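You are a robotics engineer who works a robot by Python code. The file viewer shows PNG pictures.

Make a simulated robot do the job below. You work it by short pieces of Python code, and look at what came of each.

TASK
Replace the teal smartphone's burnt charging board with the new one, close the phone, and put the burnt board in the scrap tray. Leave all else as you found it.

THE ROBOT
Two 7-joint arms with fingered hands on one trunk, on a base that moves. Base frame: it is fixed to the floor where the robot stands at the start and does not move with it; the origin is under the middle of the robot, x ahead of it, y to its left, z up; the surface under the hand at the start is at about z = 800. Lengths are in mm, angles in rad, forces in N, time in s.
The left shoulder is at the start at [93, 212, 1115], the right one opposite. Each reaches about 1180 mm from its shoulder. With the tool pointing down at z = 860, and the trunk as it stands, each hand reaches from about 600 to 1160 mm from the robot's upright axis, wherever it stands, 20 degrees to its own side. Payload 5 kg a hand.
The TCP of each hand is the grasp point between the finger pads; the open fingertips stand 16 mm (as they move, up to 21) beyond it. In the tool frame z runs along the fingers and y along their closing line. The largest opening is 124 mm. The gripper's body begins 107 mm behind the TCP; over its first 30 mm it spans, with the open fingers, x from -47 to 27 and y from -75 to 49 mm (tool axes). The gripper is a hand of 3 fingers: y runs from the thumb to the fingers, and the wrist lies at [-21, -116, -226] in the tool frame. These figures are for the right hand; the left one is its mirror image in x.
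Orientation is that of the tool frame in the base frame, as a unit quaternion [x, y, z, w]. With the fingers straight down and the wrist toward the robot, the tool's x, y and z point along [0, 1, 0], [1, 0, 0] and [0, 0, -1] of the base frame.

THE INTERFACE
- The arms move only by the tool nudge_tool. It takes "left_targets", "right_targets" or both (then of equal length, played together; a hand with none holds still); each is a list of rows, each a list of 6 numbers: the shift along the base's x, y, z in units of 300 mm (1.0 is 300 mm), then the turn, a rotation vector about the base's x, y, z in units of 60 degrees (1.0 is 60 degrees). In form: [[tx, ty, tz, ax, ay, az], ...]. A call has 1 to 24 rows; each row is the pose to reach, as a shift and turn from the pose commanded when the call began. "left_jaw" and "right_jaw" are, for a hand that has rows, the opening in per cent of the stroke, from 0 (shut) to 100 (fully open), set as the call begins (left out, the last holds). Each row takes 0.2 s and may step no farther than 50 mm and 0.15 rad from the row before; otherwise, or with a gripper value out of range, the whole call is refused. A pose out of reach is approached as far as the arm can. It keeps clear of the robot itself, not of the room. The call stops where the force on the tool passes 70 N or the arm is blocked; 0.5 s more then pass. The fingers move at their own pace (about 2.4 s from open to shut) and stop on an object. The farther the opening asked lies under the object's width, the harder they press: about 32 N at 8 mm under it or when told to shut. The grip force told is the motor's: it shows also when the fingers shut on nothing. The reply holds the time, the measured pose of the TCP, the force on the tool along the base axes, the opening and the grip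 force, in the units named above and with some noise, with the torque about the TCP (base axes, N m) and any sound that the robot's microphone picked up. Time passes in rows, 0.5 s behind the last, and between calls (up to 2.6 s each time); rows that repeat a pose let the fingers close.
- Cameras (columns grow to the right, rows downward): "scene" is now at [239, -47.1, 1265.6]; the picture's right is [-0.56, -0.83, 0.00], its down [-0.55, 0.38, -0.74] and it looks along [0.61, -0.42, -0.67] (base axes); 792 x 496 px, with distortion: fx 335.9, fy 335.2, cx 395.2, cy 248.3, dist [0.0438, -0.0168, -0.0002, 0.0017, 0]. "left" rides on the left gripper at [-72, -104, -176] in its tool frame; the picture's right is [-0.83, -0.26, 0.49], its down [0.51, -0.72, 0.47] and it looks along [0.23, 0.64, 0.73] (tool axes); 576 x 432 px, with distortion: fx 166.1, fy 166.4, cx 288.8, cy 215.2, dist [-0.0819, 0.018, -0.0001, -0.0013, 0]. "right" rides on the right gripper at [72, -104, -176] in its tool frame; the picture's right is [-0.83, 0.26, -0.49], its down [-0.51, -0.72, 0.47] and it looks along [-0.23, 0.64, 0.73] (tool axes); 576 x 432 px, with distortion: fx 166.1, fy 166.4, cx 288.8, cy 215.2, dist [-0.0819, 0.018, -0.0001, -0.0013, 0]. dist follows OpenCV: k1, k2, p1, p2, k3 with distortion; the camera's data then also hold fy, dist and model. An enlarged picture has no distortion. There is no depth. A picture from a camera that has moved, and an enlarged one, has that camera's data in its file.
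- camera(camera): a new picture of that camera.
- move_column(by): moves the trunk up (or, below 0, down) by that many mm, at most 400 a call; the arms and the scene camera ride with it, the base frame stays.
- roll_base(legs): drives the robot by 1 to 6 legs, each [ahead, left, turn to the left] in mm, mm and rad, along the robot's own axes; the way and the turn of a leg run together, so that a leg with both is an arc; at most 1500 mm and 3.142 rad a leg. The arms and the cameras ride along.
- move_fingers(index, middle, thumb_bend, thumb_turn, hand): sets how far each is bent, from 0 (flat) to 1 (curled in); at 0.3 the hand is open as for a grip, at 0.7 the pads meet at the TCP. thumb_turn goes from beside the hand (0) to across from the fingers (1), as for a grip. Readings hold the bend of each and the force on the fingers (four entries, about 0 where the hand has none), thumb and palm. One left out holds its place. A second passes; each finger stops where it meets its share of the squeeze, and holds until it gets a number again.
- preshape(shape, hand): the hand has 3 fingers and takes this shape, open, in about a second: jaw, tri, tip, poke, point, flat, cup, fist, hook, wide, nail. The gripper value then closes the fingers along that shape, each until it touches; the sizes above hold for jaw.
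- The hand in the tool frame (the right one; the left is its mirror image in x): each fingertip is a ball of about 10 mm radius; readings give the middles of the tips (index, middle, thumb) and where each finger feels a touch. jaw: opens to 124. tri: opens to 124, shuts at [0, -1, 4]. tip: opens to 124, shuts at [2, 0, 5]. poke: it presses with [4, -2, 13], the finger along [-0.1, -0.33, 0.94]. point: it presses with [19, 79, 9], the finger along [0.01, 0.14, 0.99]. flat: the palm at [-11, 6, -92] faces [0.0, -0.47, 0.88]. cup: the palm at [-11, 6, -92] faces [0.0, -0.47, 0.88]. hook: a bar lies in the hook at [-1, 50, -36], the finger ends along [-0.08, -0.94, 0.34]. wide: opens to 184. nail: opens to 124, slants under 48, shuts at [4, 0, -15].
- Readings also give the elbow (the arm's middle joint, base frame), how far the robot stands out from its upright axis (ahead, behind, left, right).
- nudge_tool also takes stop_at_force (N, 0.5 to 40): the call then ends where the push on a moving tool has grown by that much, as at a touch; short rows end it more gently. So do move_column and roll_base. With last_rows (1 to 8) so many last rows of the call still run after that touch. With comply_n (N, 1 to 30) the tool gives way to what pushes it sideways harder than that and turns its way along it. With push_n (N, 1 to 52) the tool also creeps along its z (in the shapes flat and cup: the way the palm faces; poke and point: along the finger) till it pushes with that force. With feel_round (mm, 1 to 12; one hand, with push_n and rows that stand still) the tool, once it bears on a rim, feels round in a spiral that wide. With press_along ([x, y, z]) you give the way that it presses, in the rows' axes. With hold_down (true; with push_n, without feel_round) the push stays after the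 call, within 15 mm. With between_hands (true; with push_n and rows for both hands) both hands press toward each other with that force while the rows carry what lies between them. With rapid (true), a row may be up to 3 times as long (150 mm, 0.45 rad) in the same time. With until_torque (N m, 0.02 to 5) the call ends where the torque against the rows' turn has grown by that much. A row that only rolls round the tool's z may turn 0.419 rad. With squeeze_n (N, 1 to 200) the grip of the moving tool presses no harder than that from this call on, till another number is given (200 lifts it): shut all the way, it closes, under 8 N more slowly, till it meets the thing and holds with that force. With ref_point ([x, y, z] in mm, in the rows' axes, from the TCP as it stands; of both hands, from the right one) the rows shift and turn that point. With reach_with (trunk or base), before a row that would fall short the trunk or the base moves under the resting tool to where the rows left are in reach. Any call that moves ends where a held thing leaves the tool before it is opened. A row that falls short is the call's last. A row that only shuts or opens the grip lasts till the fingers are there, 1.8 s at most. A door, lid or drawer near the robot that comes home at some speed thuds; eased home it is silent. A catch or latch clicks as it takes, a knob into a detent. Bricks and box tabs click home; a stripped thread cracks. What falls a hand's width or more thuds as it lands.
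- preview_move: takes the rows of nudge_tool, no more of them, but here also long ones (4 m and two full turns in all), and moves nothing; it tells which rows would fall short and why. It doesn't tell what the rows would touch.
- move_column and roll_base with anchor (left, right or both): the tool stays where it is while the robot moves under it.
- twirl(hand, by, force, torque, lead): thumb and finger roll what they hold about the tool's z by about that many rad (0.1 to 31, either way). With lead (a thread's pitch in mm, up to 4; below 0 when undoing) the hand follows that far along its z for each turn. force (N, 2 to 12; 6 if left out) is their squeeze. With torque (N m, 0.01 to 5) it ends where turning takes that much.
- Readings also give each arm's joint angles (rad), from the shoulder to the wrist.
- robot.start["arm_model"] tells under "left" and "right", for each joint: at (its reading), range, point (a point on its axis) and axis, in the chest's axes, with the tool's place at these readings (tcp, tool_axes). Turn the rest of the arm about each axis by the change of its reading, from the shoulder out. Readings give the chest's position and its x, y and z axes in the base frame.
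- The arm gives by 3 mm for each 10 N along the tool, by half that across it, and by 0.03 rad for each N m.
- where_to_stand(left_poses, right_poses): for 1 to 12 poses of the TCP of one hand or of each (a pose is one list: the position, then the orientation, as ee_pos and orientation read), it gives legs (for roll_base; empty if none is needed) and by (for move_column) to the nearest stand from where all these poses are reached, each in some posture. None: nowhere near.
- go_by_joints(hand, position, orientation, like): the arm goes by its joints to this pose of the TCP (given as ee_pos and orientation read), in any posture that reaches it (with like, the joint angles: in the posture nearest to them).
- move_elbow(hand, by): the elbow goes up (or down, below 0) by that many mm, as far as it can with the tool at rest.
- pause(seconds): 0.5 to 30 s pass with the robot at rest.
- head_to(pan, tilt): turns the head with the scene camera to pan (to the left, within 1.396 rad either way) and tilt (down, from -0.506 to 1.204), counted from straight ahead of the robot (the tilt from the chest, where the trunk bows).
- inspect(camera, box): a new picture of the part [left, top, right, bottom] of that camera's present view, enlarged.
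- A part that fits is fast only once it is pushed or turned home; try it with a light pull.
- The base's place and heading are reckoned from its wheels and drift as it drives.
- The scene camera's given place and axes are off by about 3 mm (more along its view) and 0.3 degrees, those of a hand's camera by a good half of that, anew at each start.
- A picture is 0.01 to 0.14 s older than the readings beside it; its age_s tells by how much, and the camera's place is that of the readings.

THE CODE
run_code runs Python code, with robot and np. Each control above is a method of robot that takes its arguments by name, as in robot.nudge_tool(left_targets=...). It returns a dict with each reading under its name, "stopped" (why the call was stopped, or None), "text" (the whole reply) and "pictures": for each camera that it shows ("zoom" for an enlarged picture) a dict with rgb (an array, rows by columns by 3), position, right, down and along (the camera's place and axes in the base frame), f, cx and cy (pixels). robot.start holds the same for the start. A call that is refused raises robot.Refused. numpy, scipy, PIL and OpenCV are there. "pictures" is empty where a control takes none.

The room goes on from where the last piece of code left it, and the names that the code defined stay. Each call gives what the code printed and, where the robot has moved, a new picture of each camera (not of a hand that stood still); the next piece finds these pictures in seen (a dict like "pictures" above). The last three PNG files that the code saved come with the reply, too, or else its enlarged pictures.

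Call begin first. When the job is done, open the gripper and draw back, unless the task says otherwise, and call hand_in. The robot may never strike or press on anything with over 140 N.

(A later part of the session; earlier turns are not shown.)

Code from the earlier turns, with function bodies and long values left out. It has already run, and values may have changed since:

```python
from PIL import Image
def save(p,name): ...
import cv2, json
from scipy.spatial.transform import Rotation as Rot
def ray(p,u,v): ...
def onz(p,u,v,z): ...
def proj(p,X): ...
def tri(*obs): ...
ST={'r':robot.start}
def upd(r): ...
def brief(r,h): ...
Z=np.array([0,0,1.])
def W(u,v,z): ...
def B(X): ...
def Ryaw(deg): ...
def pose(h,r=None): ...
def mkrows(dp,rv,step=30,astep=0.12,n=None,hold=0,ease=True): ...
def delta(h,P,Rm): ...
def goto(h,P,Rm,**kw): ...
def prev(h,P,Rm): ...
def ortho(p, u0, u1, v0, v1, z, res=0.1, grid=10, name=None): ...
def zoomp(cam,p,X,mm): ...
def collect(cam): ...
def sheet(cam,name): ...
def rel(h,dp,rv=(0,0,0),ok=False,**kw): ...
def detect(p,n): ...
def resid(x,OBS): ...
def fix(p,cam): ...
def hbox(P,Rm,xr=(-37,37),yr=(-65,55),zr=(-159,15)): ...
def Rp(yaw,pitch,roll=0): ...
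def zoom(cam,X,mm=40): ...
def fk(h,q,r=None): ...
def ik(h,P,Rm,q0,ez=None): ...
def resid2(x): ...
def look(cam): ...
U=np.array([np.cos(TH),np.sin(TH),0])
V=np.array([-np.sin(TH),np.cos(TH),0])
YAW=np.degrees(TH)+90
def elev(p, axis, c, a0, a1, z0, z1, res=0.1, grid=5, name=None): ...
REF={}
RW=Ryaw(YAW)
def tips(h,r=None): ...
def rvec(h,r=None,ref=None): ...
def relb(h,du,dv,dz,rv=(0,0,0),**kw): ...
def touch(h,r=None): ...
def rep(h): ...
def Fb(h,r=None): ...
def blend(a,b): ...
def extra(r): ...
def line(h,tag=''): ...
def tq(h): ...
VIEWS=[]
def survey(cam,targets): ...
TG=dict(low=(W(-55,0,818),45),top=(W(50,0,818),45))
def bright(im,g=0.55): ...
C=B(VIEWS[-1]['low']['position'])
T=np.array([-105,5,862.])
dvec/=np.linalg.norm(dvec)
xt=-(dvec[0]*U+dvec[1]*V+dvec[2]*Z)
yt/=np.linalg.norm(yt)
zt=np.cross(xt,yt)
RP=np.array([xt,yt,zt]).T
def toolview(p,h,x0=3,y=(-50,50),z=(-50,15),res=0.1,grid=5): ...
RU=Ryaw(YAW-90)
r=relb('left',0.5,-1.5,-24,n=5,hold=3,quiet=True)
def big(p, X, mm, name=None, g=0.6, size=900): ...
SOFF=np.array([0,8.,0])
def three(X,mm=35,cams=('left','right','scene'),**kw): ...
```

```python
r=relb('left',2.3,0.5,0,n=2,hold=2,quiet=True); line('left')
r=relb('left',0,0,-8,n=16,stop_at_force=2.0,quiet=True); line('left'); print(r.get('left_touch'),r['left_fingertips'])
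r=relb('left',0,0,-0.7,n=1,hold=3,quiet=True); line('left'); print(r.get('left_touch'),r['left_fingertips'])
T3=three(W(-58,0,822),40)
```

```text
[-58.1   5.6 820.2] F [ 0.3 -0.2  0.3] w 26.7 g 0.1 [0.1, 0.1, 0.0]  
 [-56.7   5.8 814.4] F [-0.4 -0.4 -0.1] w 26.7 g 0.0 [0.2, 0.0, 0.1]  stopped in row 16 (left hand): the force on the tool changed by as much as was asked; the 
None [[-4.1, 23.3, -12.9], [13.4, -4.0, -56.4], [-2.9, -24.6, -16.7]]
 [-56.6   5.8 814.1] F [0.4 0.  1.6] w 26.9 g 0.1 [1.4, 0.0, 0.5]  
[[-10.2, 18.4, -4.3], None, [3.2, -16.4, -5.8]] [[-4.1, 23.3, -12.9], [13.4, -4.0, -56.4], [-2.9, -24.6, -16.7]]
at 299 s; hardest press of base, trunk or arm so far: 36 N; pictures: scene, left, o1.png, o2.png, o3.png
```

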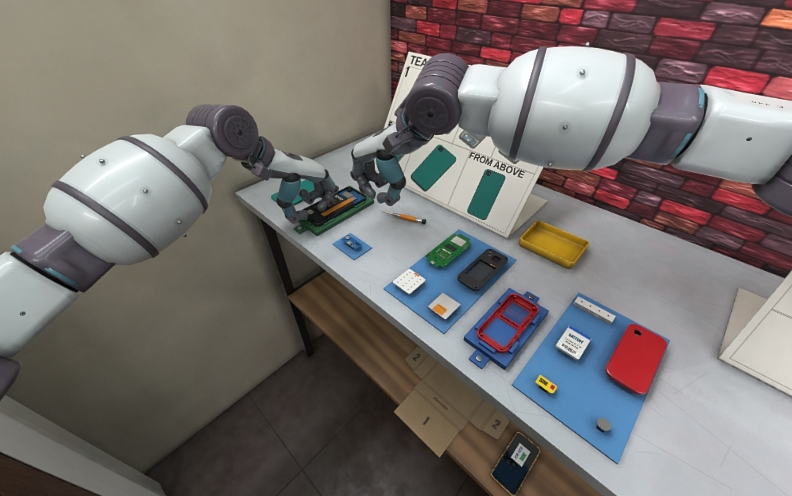

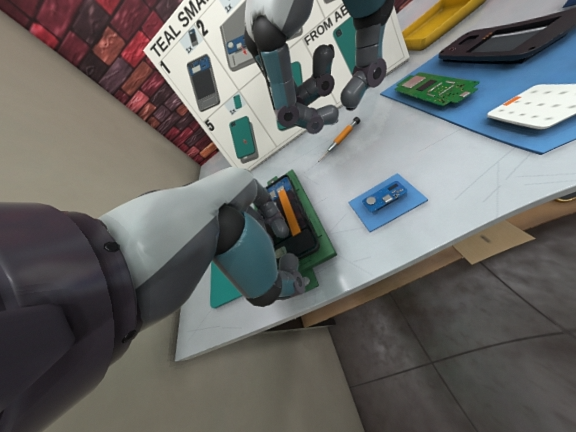

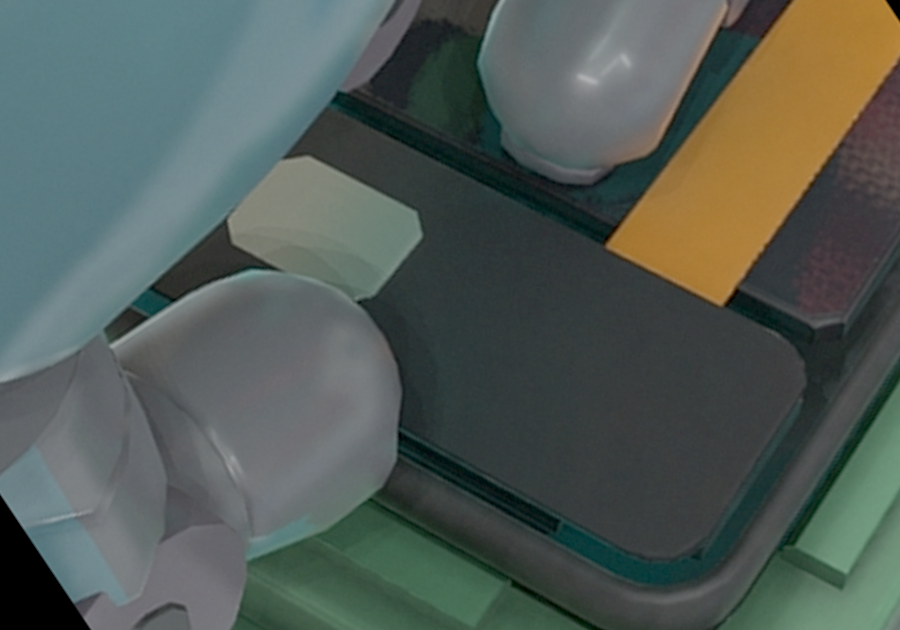

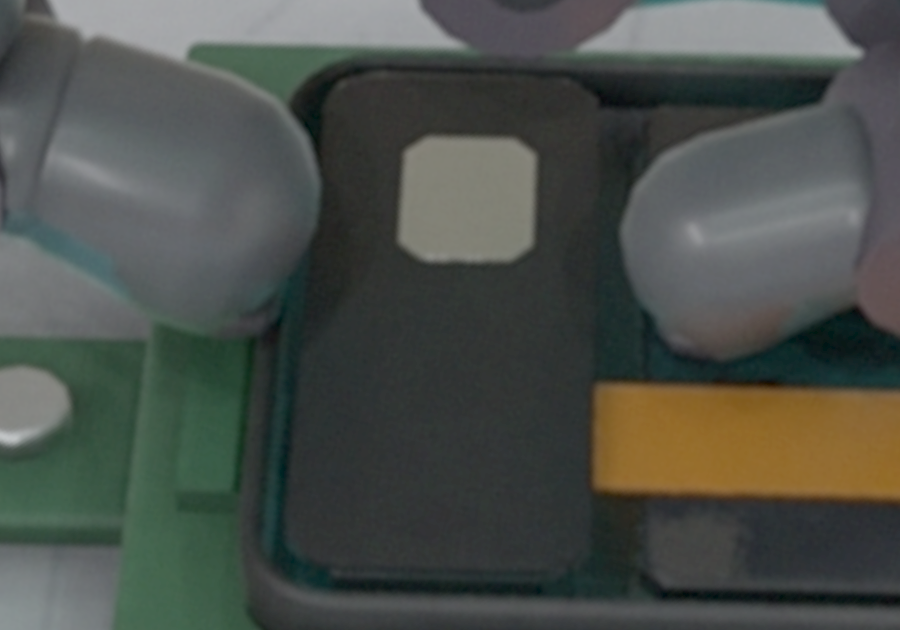

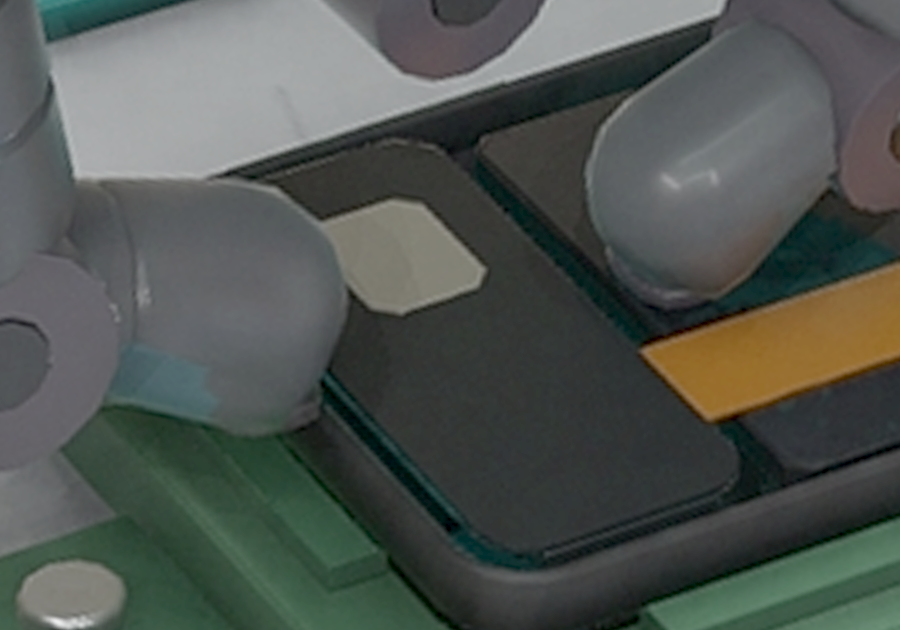

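```python
def tch(h): r=ST['r']; print('     touch',r.get(h+'_touch'),'tips',[r[h+'_fingertips'][i] for i in (0,2)],'T',tq(h))
r=relb('left',-1.6,0,-0.5,n=2,hold=3,jaw=17.5,squeeze_n=6,quiet=True); line('left'); tch('left')
r=relb('left',0,0,0,n=8,jaw=0,squeeze_n=6,push_n=3,quiet=True,ok=True); line('left'); tch('left')
T3=three(W(-58,0,822),40)
```

```text
[-57.4   5.7 814.3] F [-0.2 -0.2  1.3] w 21.1 g 1.5 [1.6, 0.0, 2.6]  
     touch [[0.8, 13.2, -7.0], None, [2.4, -13.0, -6.1]] tips [[-5.2, 20.4, -15.2], [-3.3, -21.4, -16.5]] T [ 0.01 -0.01  0.  ]
 [-57.5   5.8 814.4] F [0.1 0.4 3. ] w 20.4 g 6.5 [4.8, 0.1, 5.6]  
     touch [[1.7, 12.9, -6.3], None, [1.7, -12.7, -5.9]] tips [[-5.0, 19.7, -13.9], [-3.3, -21.4, -16.5]] T [ 0.03 -0.02  0.02]
at 303 s; hardest press of base, trunk or arm so far: 36 N; pictures: scene, left, o1.png, o2.png, o3.png
```

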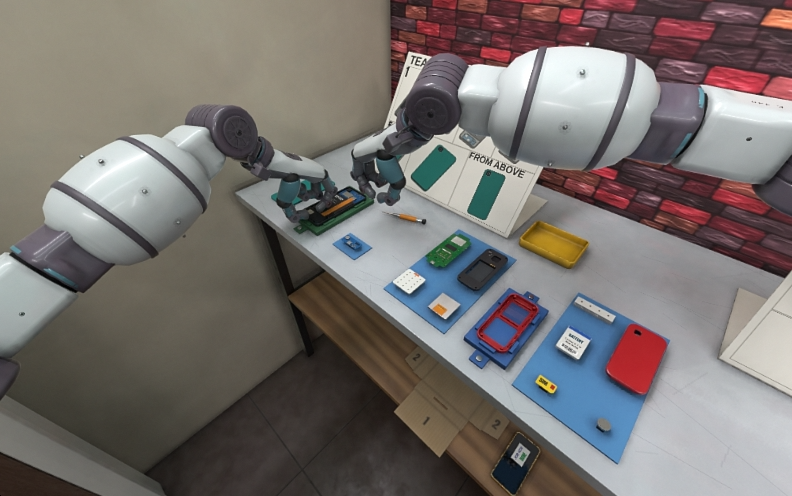

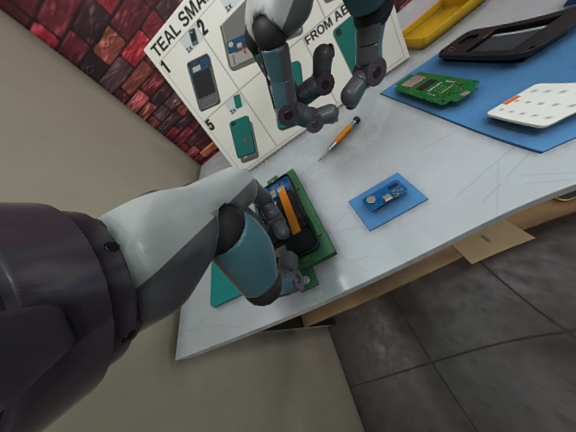

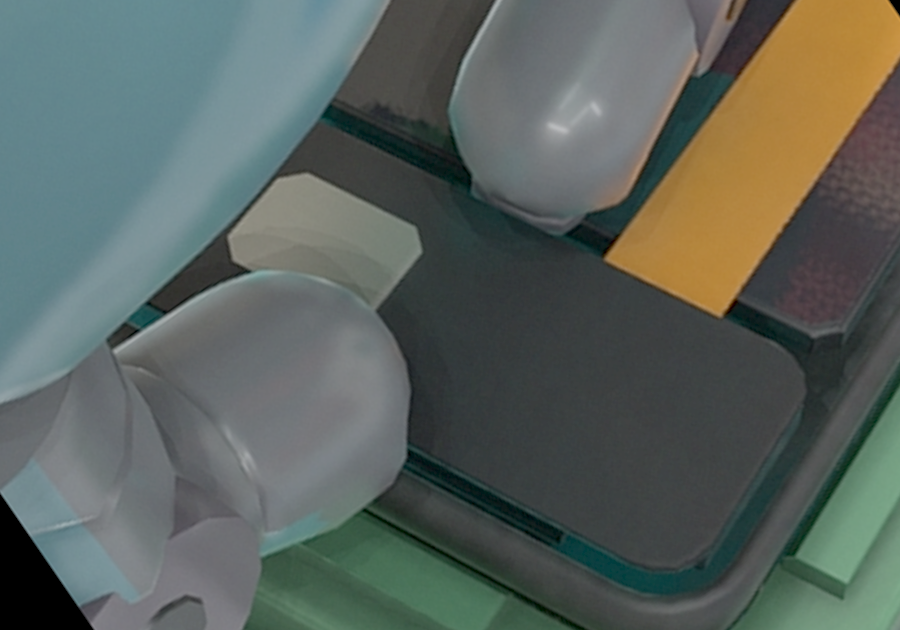

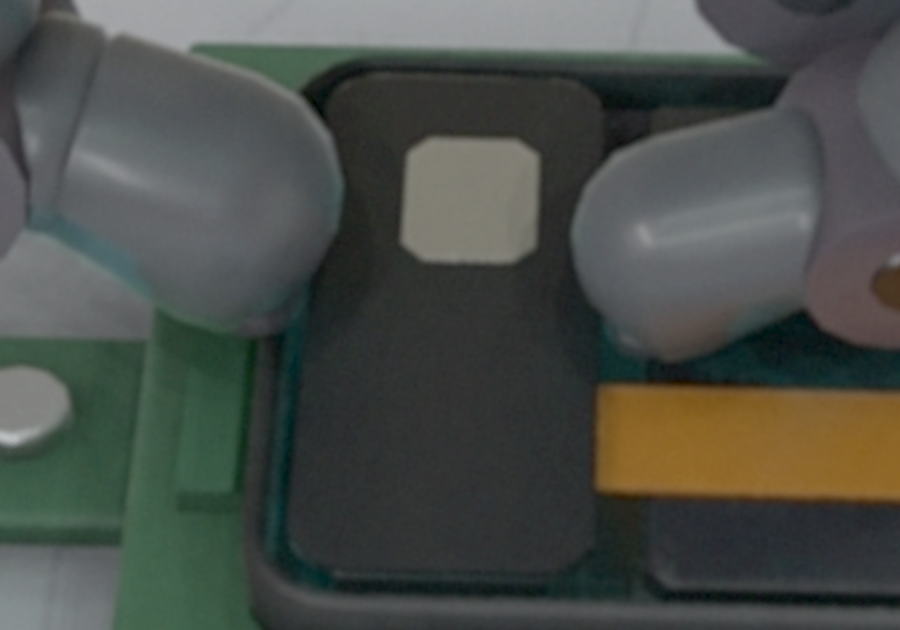

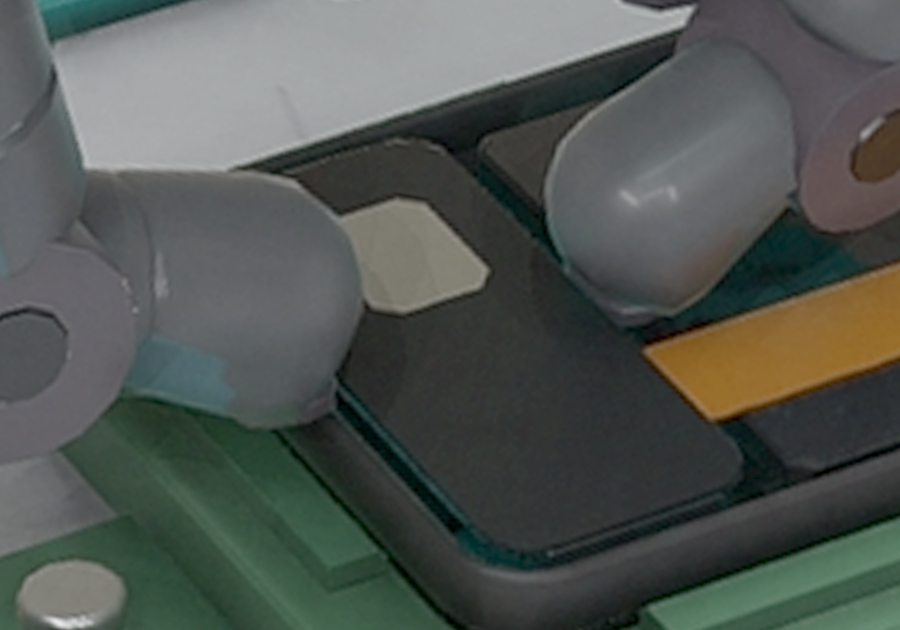

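```python
REF['spk_grip']=T3
r=relb('left',0,0,0,n=5,jaw=0,squeeze_n=14,quiet=True,ok=True); line('left'); tch('left')
PIT=0
for i in range(8):
    r=relb('left',0,0,0.25,rv=(0,-0.5,0),n=1,hold=2,quiet=True,ok=True); PIT-=0.5; line('left',PIT); tch('left')
    if r['stopped'] or extra(r) or r['left_gripper_width']<16: break
T3=three(W(-58,0,822),40)
```

```text
[-57.4   5.5 814.5] F [0.7 0.2 3.1] w 19.6 g 13.7 [11.9, 0.1, 13.3]  
     touch [[1.1, 13.1, -6.0], None, [2.5, -12.5, -5.8]] tips [[-5.0, 19.7, -13.9], [-3.3, -21.4, -16.5]] T [-0.04  0.06 -0.01]
-0.5 [-57.5   5.6 814.6] F [0.7 0.3 4. ] w 19.5 g 14.1 [12.1, 0.0, 13.4]  
     touch [[0.6, 12.2, -5.3], None, [2.7, -13.2, -5.8]] tips [[-5.0, 19.7, -13.9], [-3.3, -21.4, -16.5]] T [-0.02  0.02  0.01]
-1.0 [-57.5   5.6 814.6] F [ 0.8 -0.1  2.6] w 19.5 g 13.9 [11.5, 0.0, 13.0]  
     touch [[1.2, 12.3, -6.3], None, [3.1, -12.5, -5.1]] tips [[-5.0, 19.7, -13.9], [-3.3, -21.4, -16.5]] T [-0.02  0.04 -0.01]
-1.5 [-58.8   6.7 814.5] F [ 0.1 -1.   2.7] w 19.2 g 13.9 [11.7, 0.0, 13.7]  
     touch [[1.1, 12.8, -5.5], None, [3.3, -13.2, -6.4]] tips [[-5.0, 19.7, -13.9], [-3.3, -21.4, -16.5]] T [ 0.01  0.07 -0.03]
-2.0 [-58.8   6.7 814.6] F [ 0.2 -0.1  2.5] w 19.2 g 14.2 [11.2, 0.0, 14.7]  
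     touch [[0.4, 12.2, -5.9], None, [3.1, -13.0, -5.8]] tips [[-5.0, 19.7, -13.9], [-3.3, -21.4, -16.5]] T [ 0.03  0.07 -0.01]
-2.5 [-58.7   6.7 814.6] F [ 0.4 -0.2  3.2] w 19.2 g 13.6 [10.9, 0.0, 15.4]  
     touch [[0.4, 13.1, -6.0], None, [3.4, -13.4, -5.6]] tips [[-5.0, 19.7, -13.9], [-3.3, -19.8, -16.4]] T [0.03 0.08 0.03]
-3.0 [-58.8   6.5 814.7] F [0.3 0.4 3. ] w 19.2 g 13.9 [11.0, 0.0, 15.3]  
     touch [[1.7, 12.4, -5.7], None, [3.2, -12.8, -5.1]] tips [[-5.0, 19.7, -13.9], [-3.3, -19.8, -16.4]] T [0.   0.09 0.  ]
-3.5 [-58.9   6.4 814.7] F [-0.4  0.5  2.9] w 19.3 g 14.3 [11.4, 0.1, 16.6]  
     touch [[1.1, 12.5, -4.8], None, [2.4, -13.0, -5.6]] tips [[-5.0, 19.7, -13.9], [-3.3, -19.8, -16.4]] T [0.01 0.1  0.01]
-4.0 [-58.    5.4 815.6] F [0.6 0.4 2.3] w 19.3 g 13.2 [12.6, 0.0, 15.0] ['heard: pop'] 
     touch [[1.4, 13.1, -5.8], None, [2.6, -13.8, -6.9]] tips [[-5.0, 19.7, -13.9], [-2.3, -20.7, -15.9]] T [0.   0.04 0.02]
at 310 s; hardest press of base, trunk or arm so far: 36 N; pictures: scene, left, o1.png, o2.png, o3.png
```

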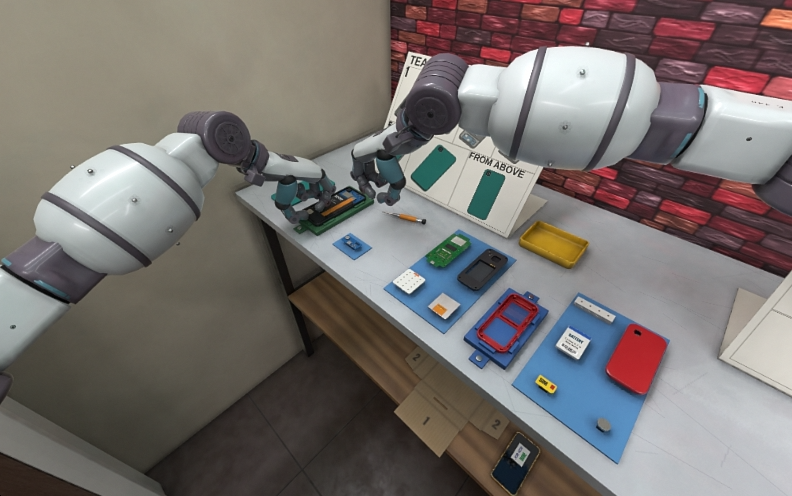

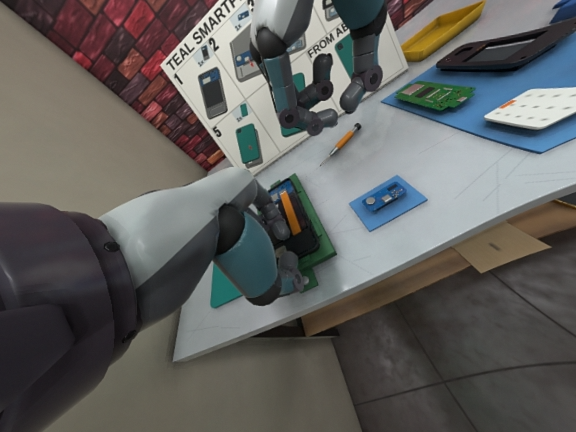

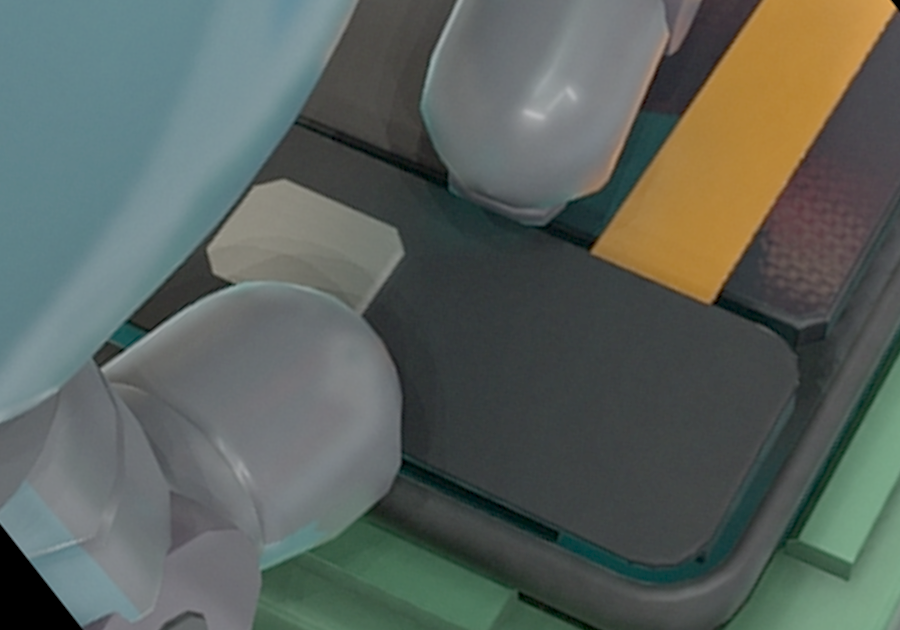

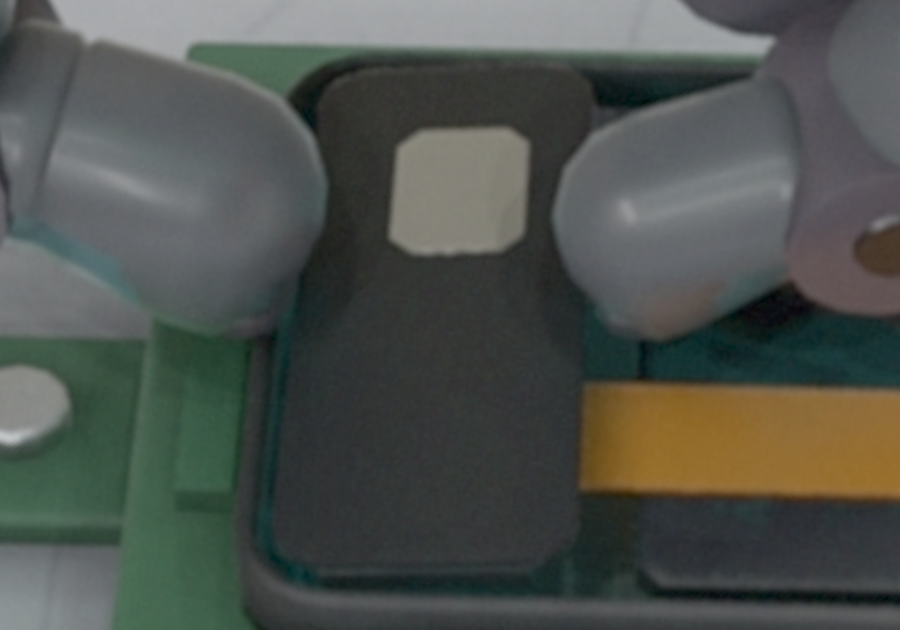

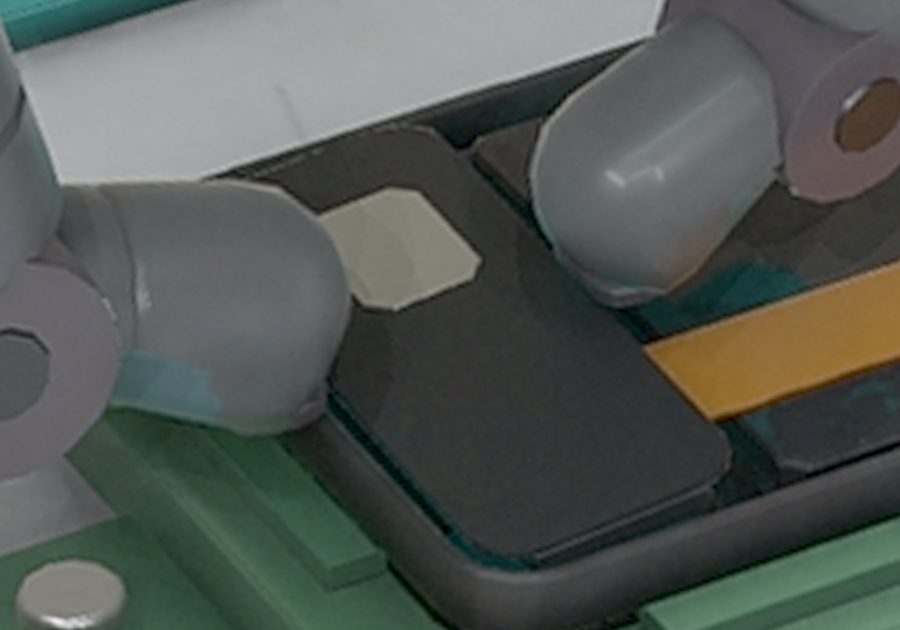

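```python
r=relb('left',0.3,0,3,rv=(0,1.5,0),n=3,hold=1,jaw=0,squeeze_n=9,quiet=True); line('left'); tch('left')
r=relb('left',0,0,3,rv=(0,2.5,0),n=3,hold=1,quiet=True); line('left'); tch('left')
r=relb('left',0,0,6,n=3,hold=2,quiet=True); line('left'); tch('left'); print(rvec('left',ref=RU))
T3=three(W(-58,0,826),40)
```

```text
[-57.5   5.6 815.4] F [ 0.2 -0.4  0.2] w 18.8 g 9.4 [7.5, 0.0, 7.5]  
     touch [[1.2, 11.9, -7.0], None, [2.7, -13.2, -5.6]] tips [[-5.0, 19.6, -15.2], [-2.3, -20.7, -15.9]] T [ 0.03 -0.01  0.01]
 [-56.7   6.3 819. ] F [-0.1 -0.5  0.2] w 19.0 g 8.9 [7.9, 0.1, 7.9]  
     touch [[1.3, 11.9, -7.2], None, [3.1, -14.9, -5.9]] tips [[-5.0, 19.6, -15.2], [-2.3, -20.7, -15.9]] T [0.   0.04 0.  ]
 [-58.2   6.1 823.9] F [ 0.  -0.2 -0.2] w 19.0 g 9.1 [7.5, 0.0, 7.5]  
     touch [[0.9, 12.0, -6.8], None, [3.2, -13.7, -5.5]] tips [[-5.0, 19.6, -15.2], [-2.3, -20.7, -15.9]] T [-0.03  0.01  0.01]
[-0.16  0.28 -0.03]
at 313 s; hardest press of base, trunk or arm so far: 36 N; pictures: scene, left, o1.png, o2.png, o3.png
```

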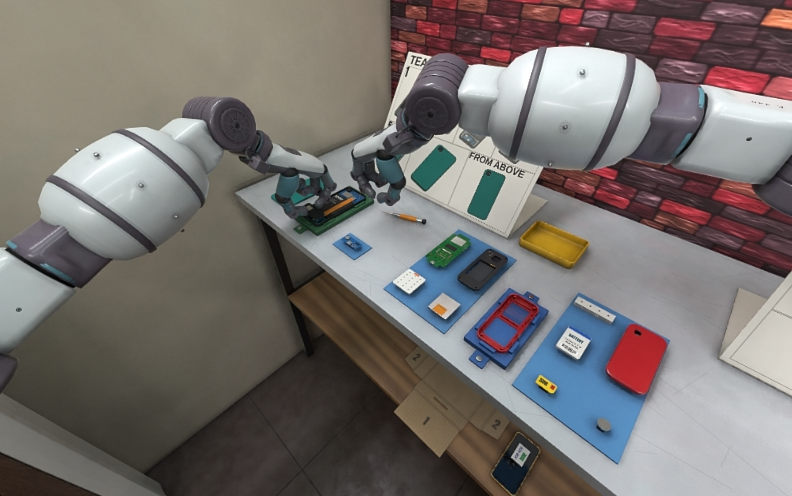

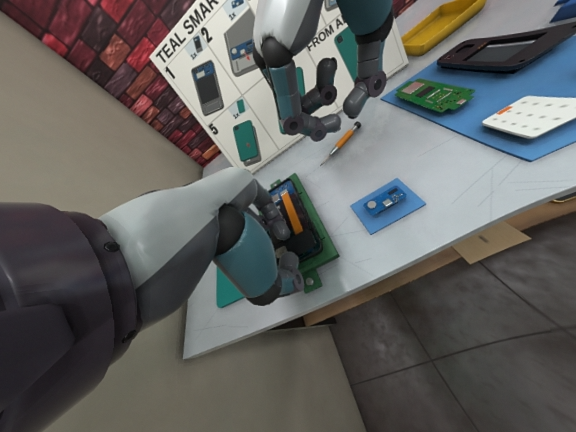

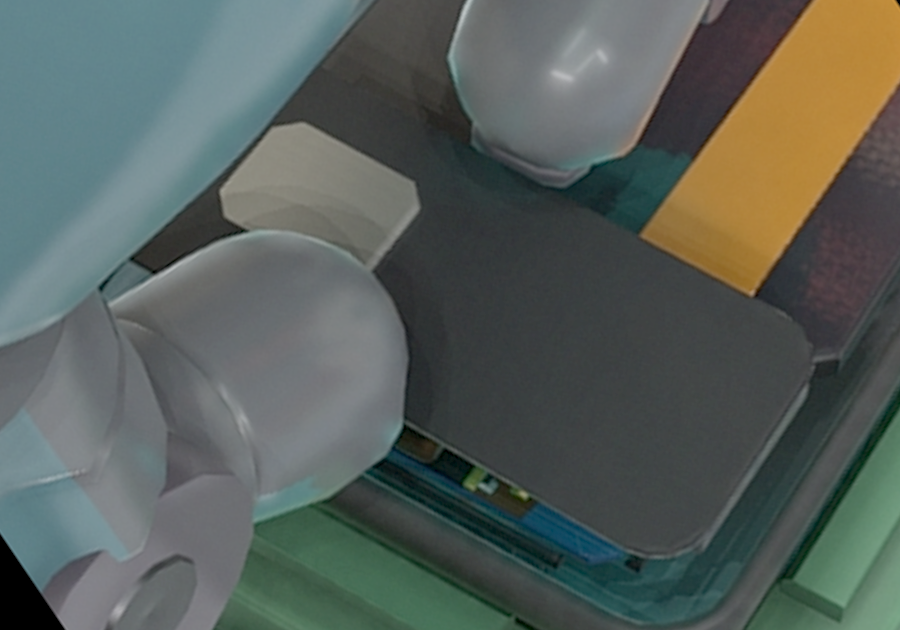

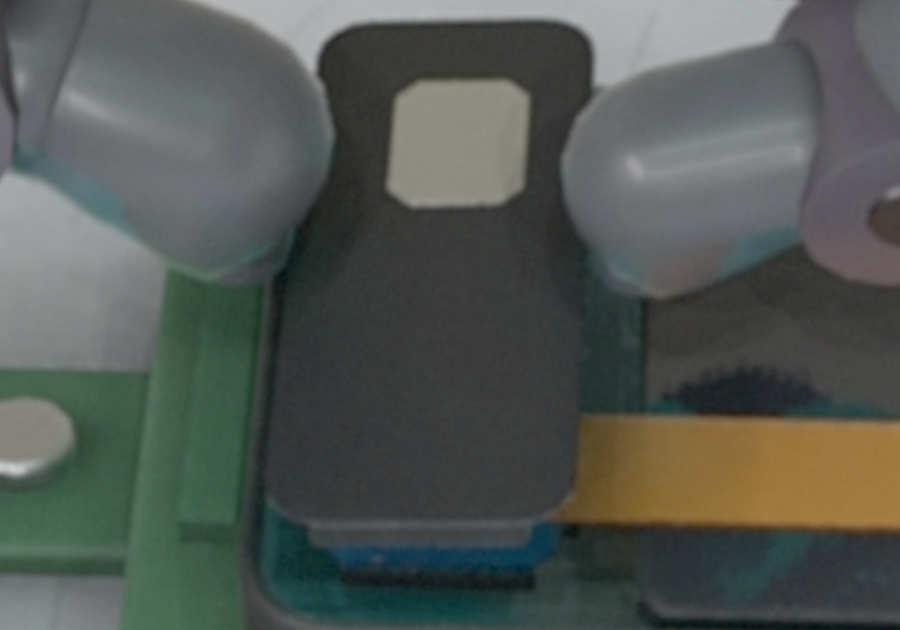

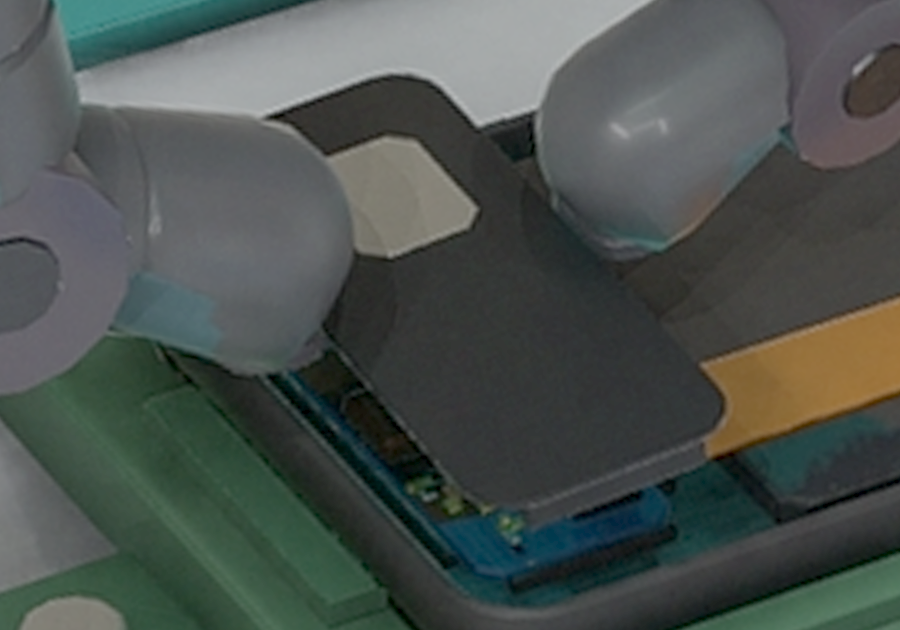

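```python
REF['spk_up']=T3
r=goto('right',W(0,-320,960),RW,step=25)
r=relb('left',0,0,25,n=4,quiet=True); line('left')
r=relb('left',80,-112,0,n=10,hold=1,quiet=True); line('left')
r=relb('left',0,0,-41,n=6,hold=1,quiet=True); line('left')
r=relb('left',0,0,-12,n=20,stop_at_force=1.5,quiet=True); line('left'); tch('left')
T3=three(W(22,-110,806),45)
```

```text
t=315.4 stop=None right pos=[ 532.9 -271.7  962.3] q=[0.482, 0.876, 0.002, 0.0] F=[ 0.6 -0.4  1.1] T=[ 0.   -0.03 -0.02] w=6.1 g=0.0 ff=[0.0, 0.1, 0.0, 0.0, 0.0, 0.1]
   bench [  -1.44 -321.83  962.3 ] elbow [ 191.29 -845.08 1128.6 ]
 [-57.2   5.3 850.9] F [-0.6 -0.7  0.5] w 19.5 g 9.1 [7.9, 0.0, 8.0]  
 [  21.  -105.7  851.2] F [ 0.5 -0.5 -0.7] w 19.5 g 8.5 [8.0, 0.0, 8.0]  
 [  21.3 -106.7  809.7] F [ 0.3 -0.2 -0.1] w 19.4 g 9.1 [7.0, 0.0, 6.9]  
 [  22.4 -105.9  797. ] F [ 0.5 -0.1 -0.2] w 19.5 g 9.3 [7.5, 0.0, 7.6]  
     touch [[0.2, 12.8, -6.2], None, [1.9, -13.2, -5.7]] tips [[-4.7, 19.8, -14.0], [-3.0, -20.8, -16.1]] T [ 0.01 -0.01  0.  ]
at 325 s; hardest press of base, trunk or arm so far: 36 N; pictures: scene, right, left, o1.png, o2.png, o3.png
```

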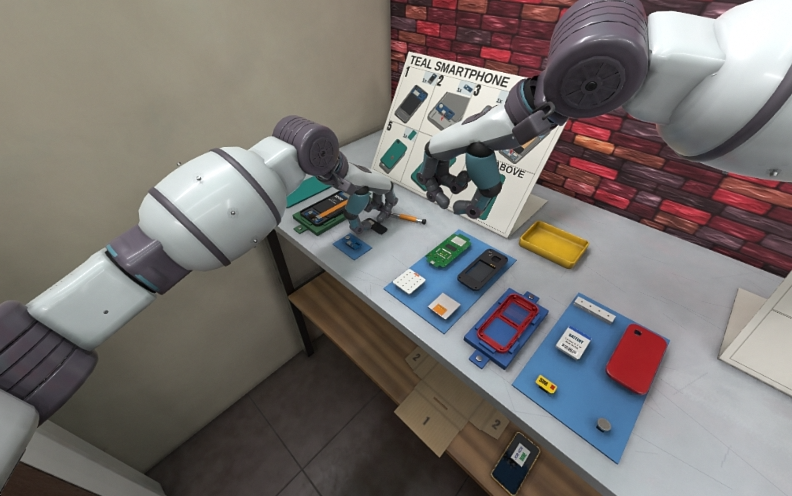

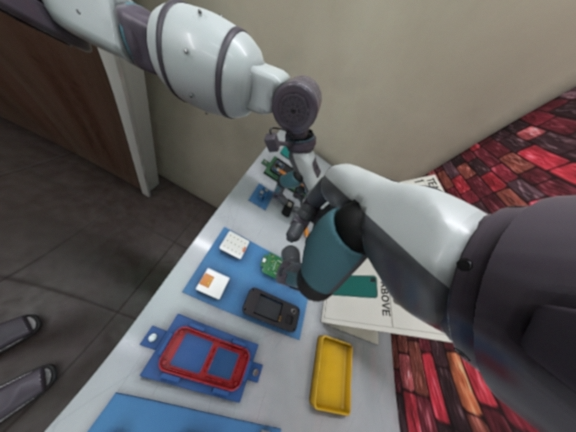

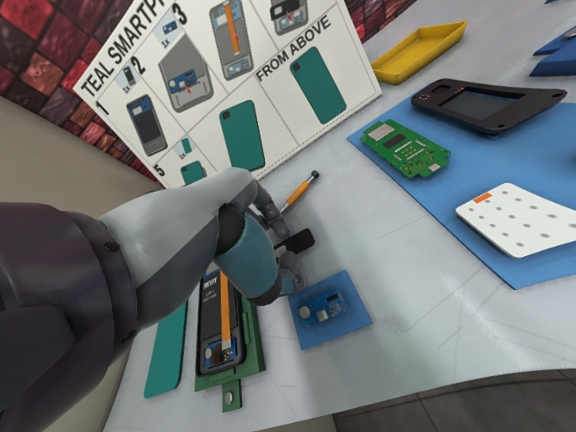

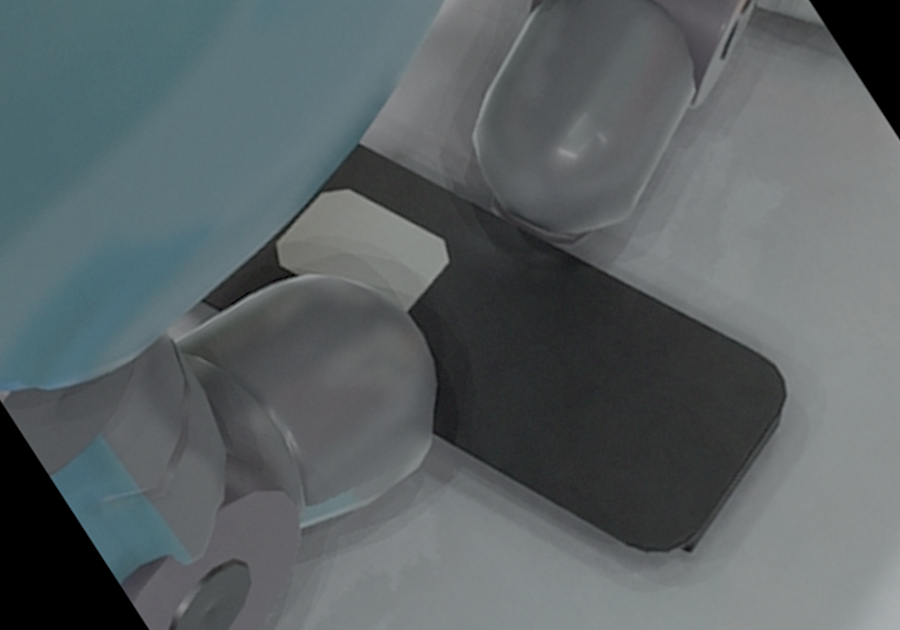

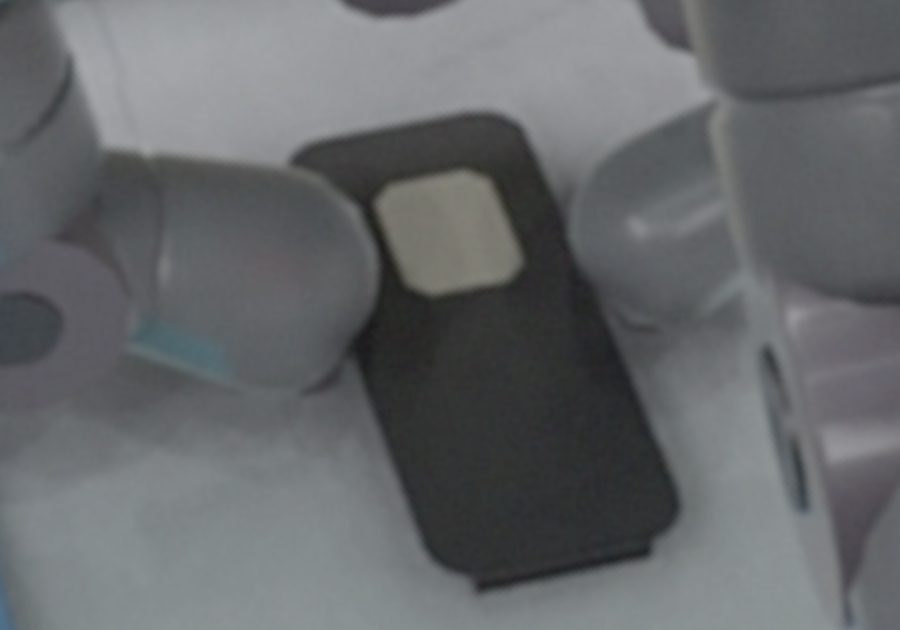

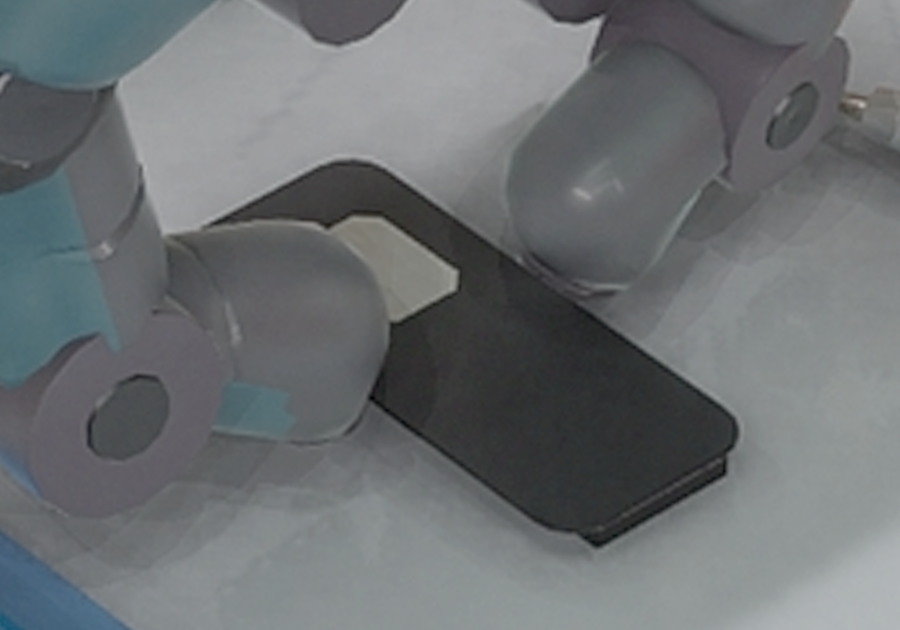

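```python
for i in range(6):
    r=relb('left',0,0,-0.6,n=1,hold=3,quiet=True); line('left',i); tch('left')
    if Fb('left')[2]>0.7: break
REF['spk_down']=three(W(22,-110,804),45); SPK_DOWN=pose('left')
r=relb('left',0,0,0,n=4,jaw=23,quiet=True); line('left')
r=relb('left',0,0,30,n=5,quiet=True); line('left')
T3=three(W(22,-110,804),45,cams=('left','scene'))
```

```text
0 [  22.1 -106.5  797.4] F [0.1 0.5 0.8] w 19.6 g 9.2 [7.8, 0.0, 7.7]  
     touch [[1.1, 12.8, -6.6], None, [2.6, -13.5, -5.9]] tips [[-4.7, 19.8, -14.0], [-3.0, -20.8, -16.1]] T [-0.04 -0.04 -0.01]
 [  22.1 -106.5  797. ] F [-0.1  0.1  0.2] w 28.2 g 0.1 [0.0, 0.0, 0.0]  
 [  23.  -106.9  827.7] F [-0.5  0.1 -0.3] w 28.2 g 0.2 [0.0, 0.1, 0.0]
at 329 s; hardest press of base, trunk or arm so far: 36 N; pictures: scene, left, o3.png, o1.png, o2.png
```

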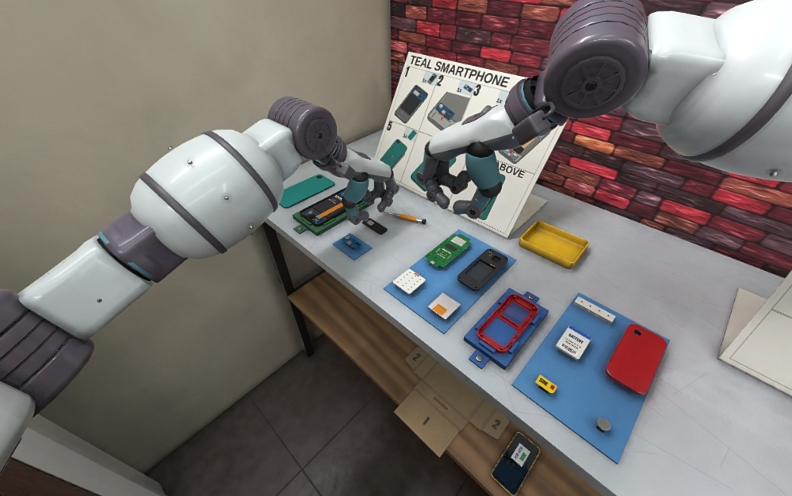

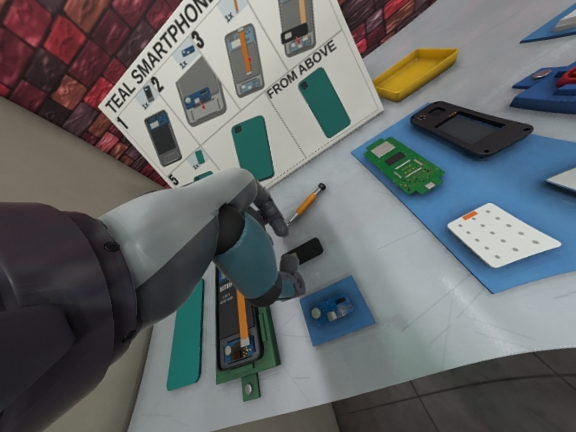

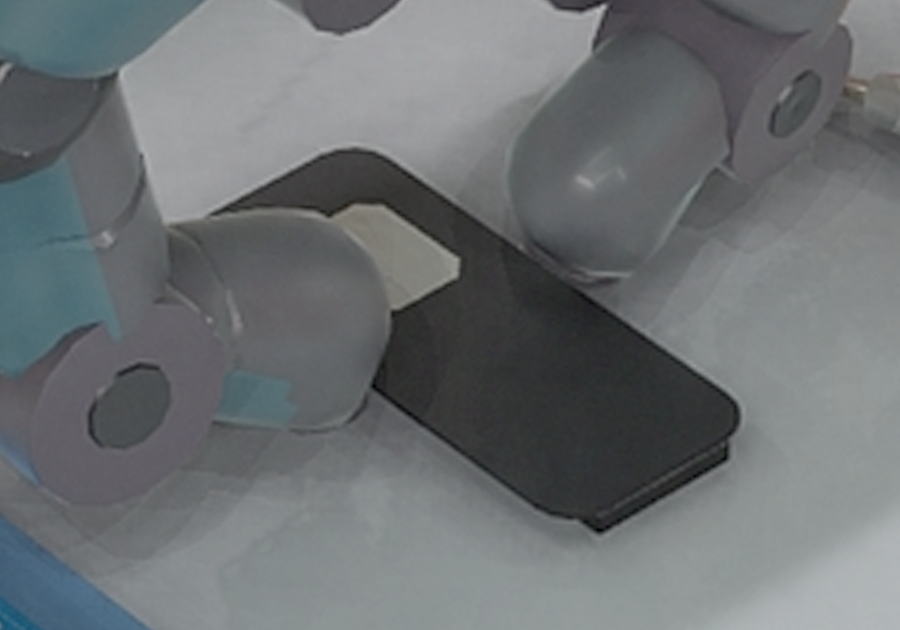

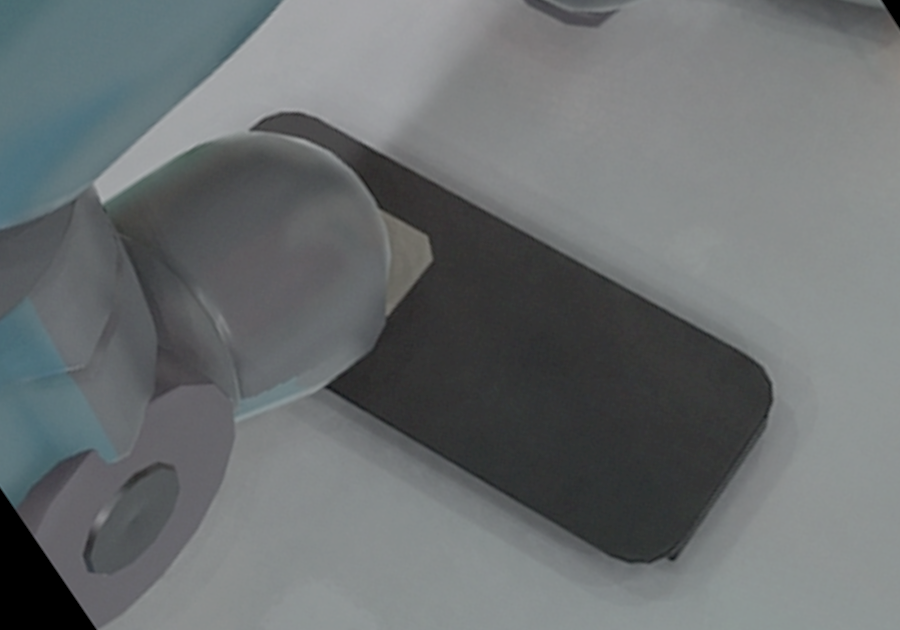

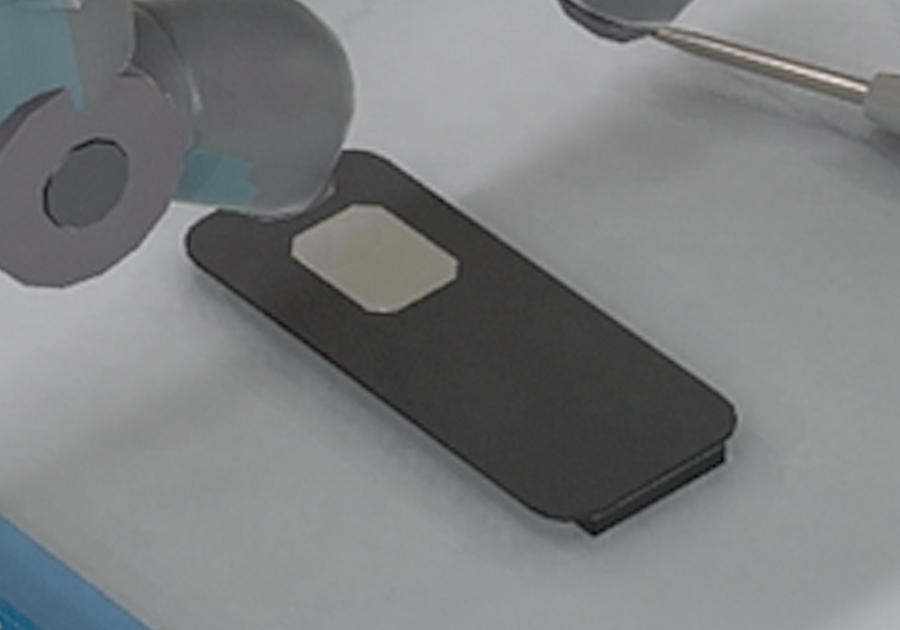

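```python
r=relb('left',0,0,35,n=3,quiet=True)
r=goto('left',W(-20,120,850),Ryaw(-5),step=20,hold=3)
TG['mid']=(W(0,-5,818),45)
d=survey('left',TG); VT=d; print(B(d['low']['position']))
Image.fromarray(bright(ortho(d['low'],-85,-25,-45,45,818,res=0.08,grid=5),0.7)).save('o1.png')
r=goto('left',W(-120,110,880),Ryaw(-15),step=20)
r=goto('left',W(-225,100,860),Ryaw(-15),step=20)
r=goto('left',W(-225,100,770),Ryaw(-15),step=15,hold=3); d=survey('left',TG); VF=d; print(B(d['low']['position']))
big(d['low'],W(-55,0,818),42,name='o2.png',size=1100)
zs=zoom('scene',W(-30,-8,818),mm=30); REF['flex_scene']=zs; big(zs,W(-25,-8,818),60,name='o3.png',size=1100)
```

```text
t=333.1 stop=None left pos=[897.9 -18.6 849.6] q=[0.736, 0.677, -0.002, 0.002] F=[-0.7  0.7 -0.1] T=[-0.02 -0.02 -0.02] w=28.2 g=0.1 ff=[0.0, 0.1, 0.0, 0.0, 0.1, 0.0]
   bench [-22.04 121.86 849.6 ] elbow [-514.17 -112.91  992.4 ]
[ -25.77   -2.8  1026.76]
t=334.8 stop=None left pos=[834.3  55.3 878. ] q=[0.794, 0.608, 0.0, -0.001] F=[0.6 0.3 0. ] T=[0.   0.01 0.  ] w=28.2 g=0.0 ff=[0.0, 0.0, 0.1, 0.0, 0.0, 0.0]
   bench [-118.43  107.22  878.  ] elbow [-622.69  -95.87  990.  ]
t=336.5 stop=None left pos=[773.9 144.6 862. ] q=[0.793, 0.609, 0.0, 0.001] F=[ 0.3 -0.4 -0.1] T=[ 0.02  0.   -0.01] w=28.2 g=0.1 ff=[0.0, 0.1, 0.0, 0.0, 0.0, 0.0]
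   bench [-226.18  103.47  862.  ] elbow [-728.4  -110.11  977.2 ]
t=338.6 stop=None left pos=[771.8 140.5 769.3] q=[0.793, 0.609, 0.0, -0.001] F=[-0.1 -0.1 -0.1] T=[ 0.02 -0.03  0.01] w=28.2 g=0.1 ff=[0.1, 0.1, 0.0, 0.1, 0.1, 0.1]
   bench [-223.82   99.52  769.3 ] elbow [-736.58 -121.85  944.6 ]
[-250.99  -24.17  946.97]
at 339 s; hardest press of base, trunk or arm so far: 36 N; pictures: scene, left, o1.png, o2.png, o3.png
```

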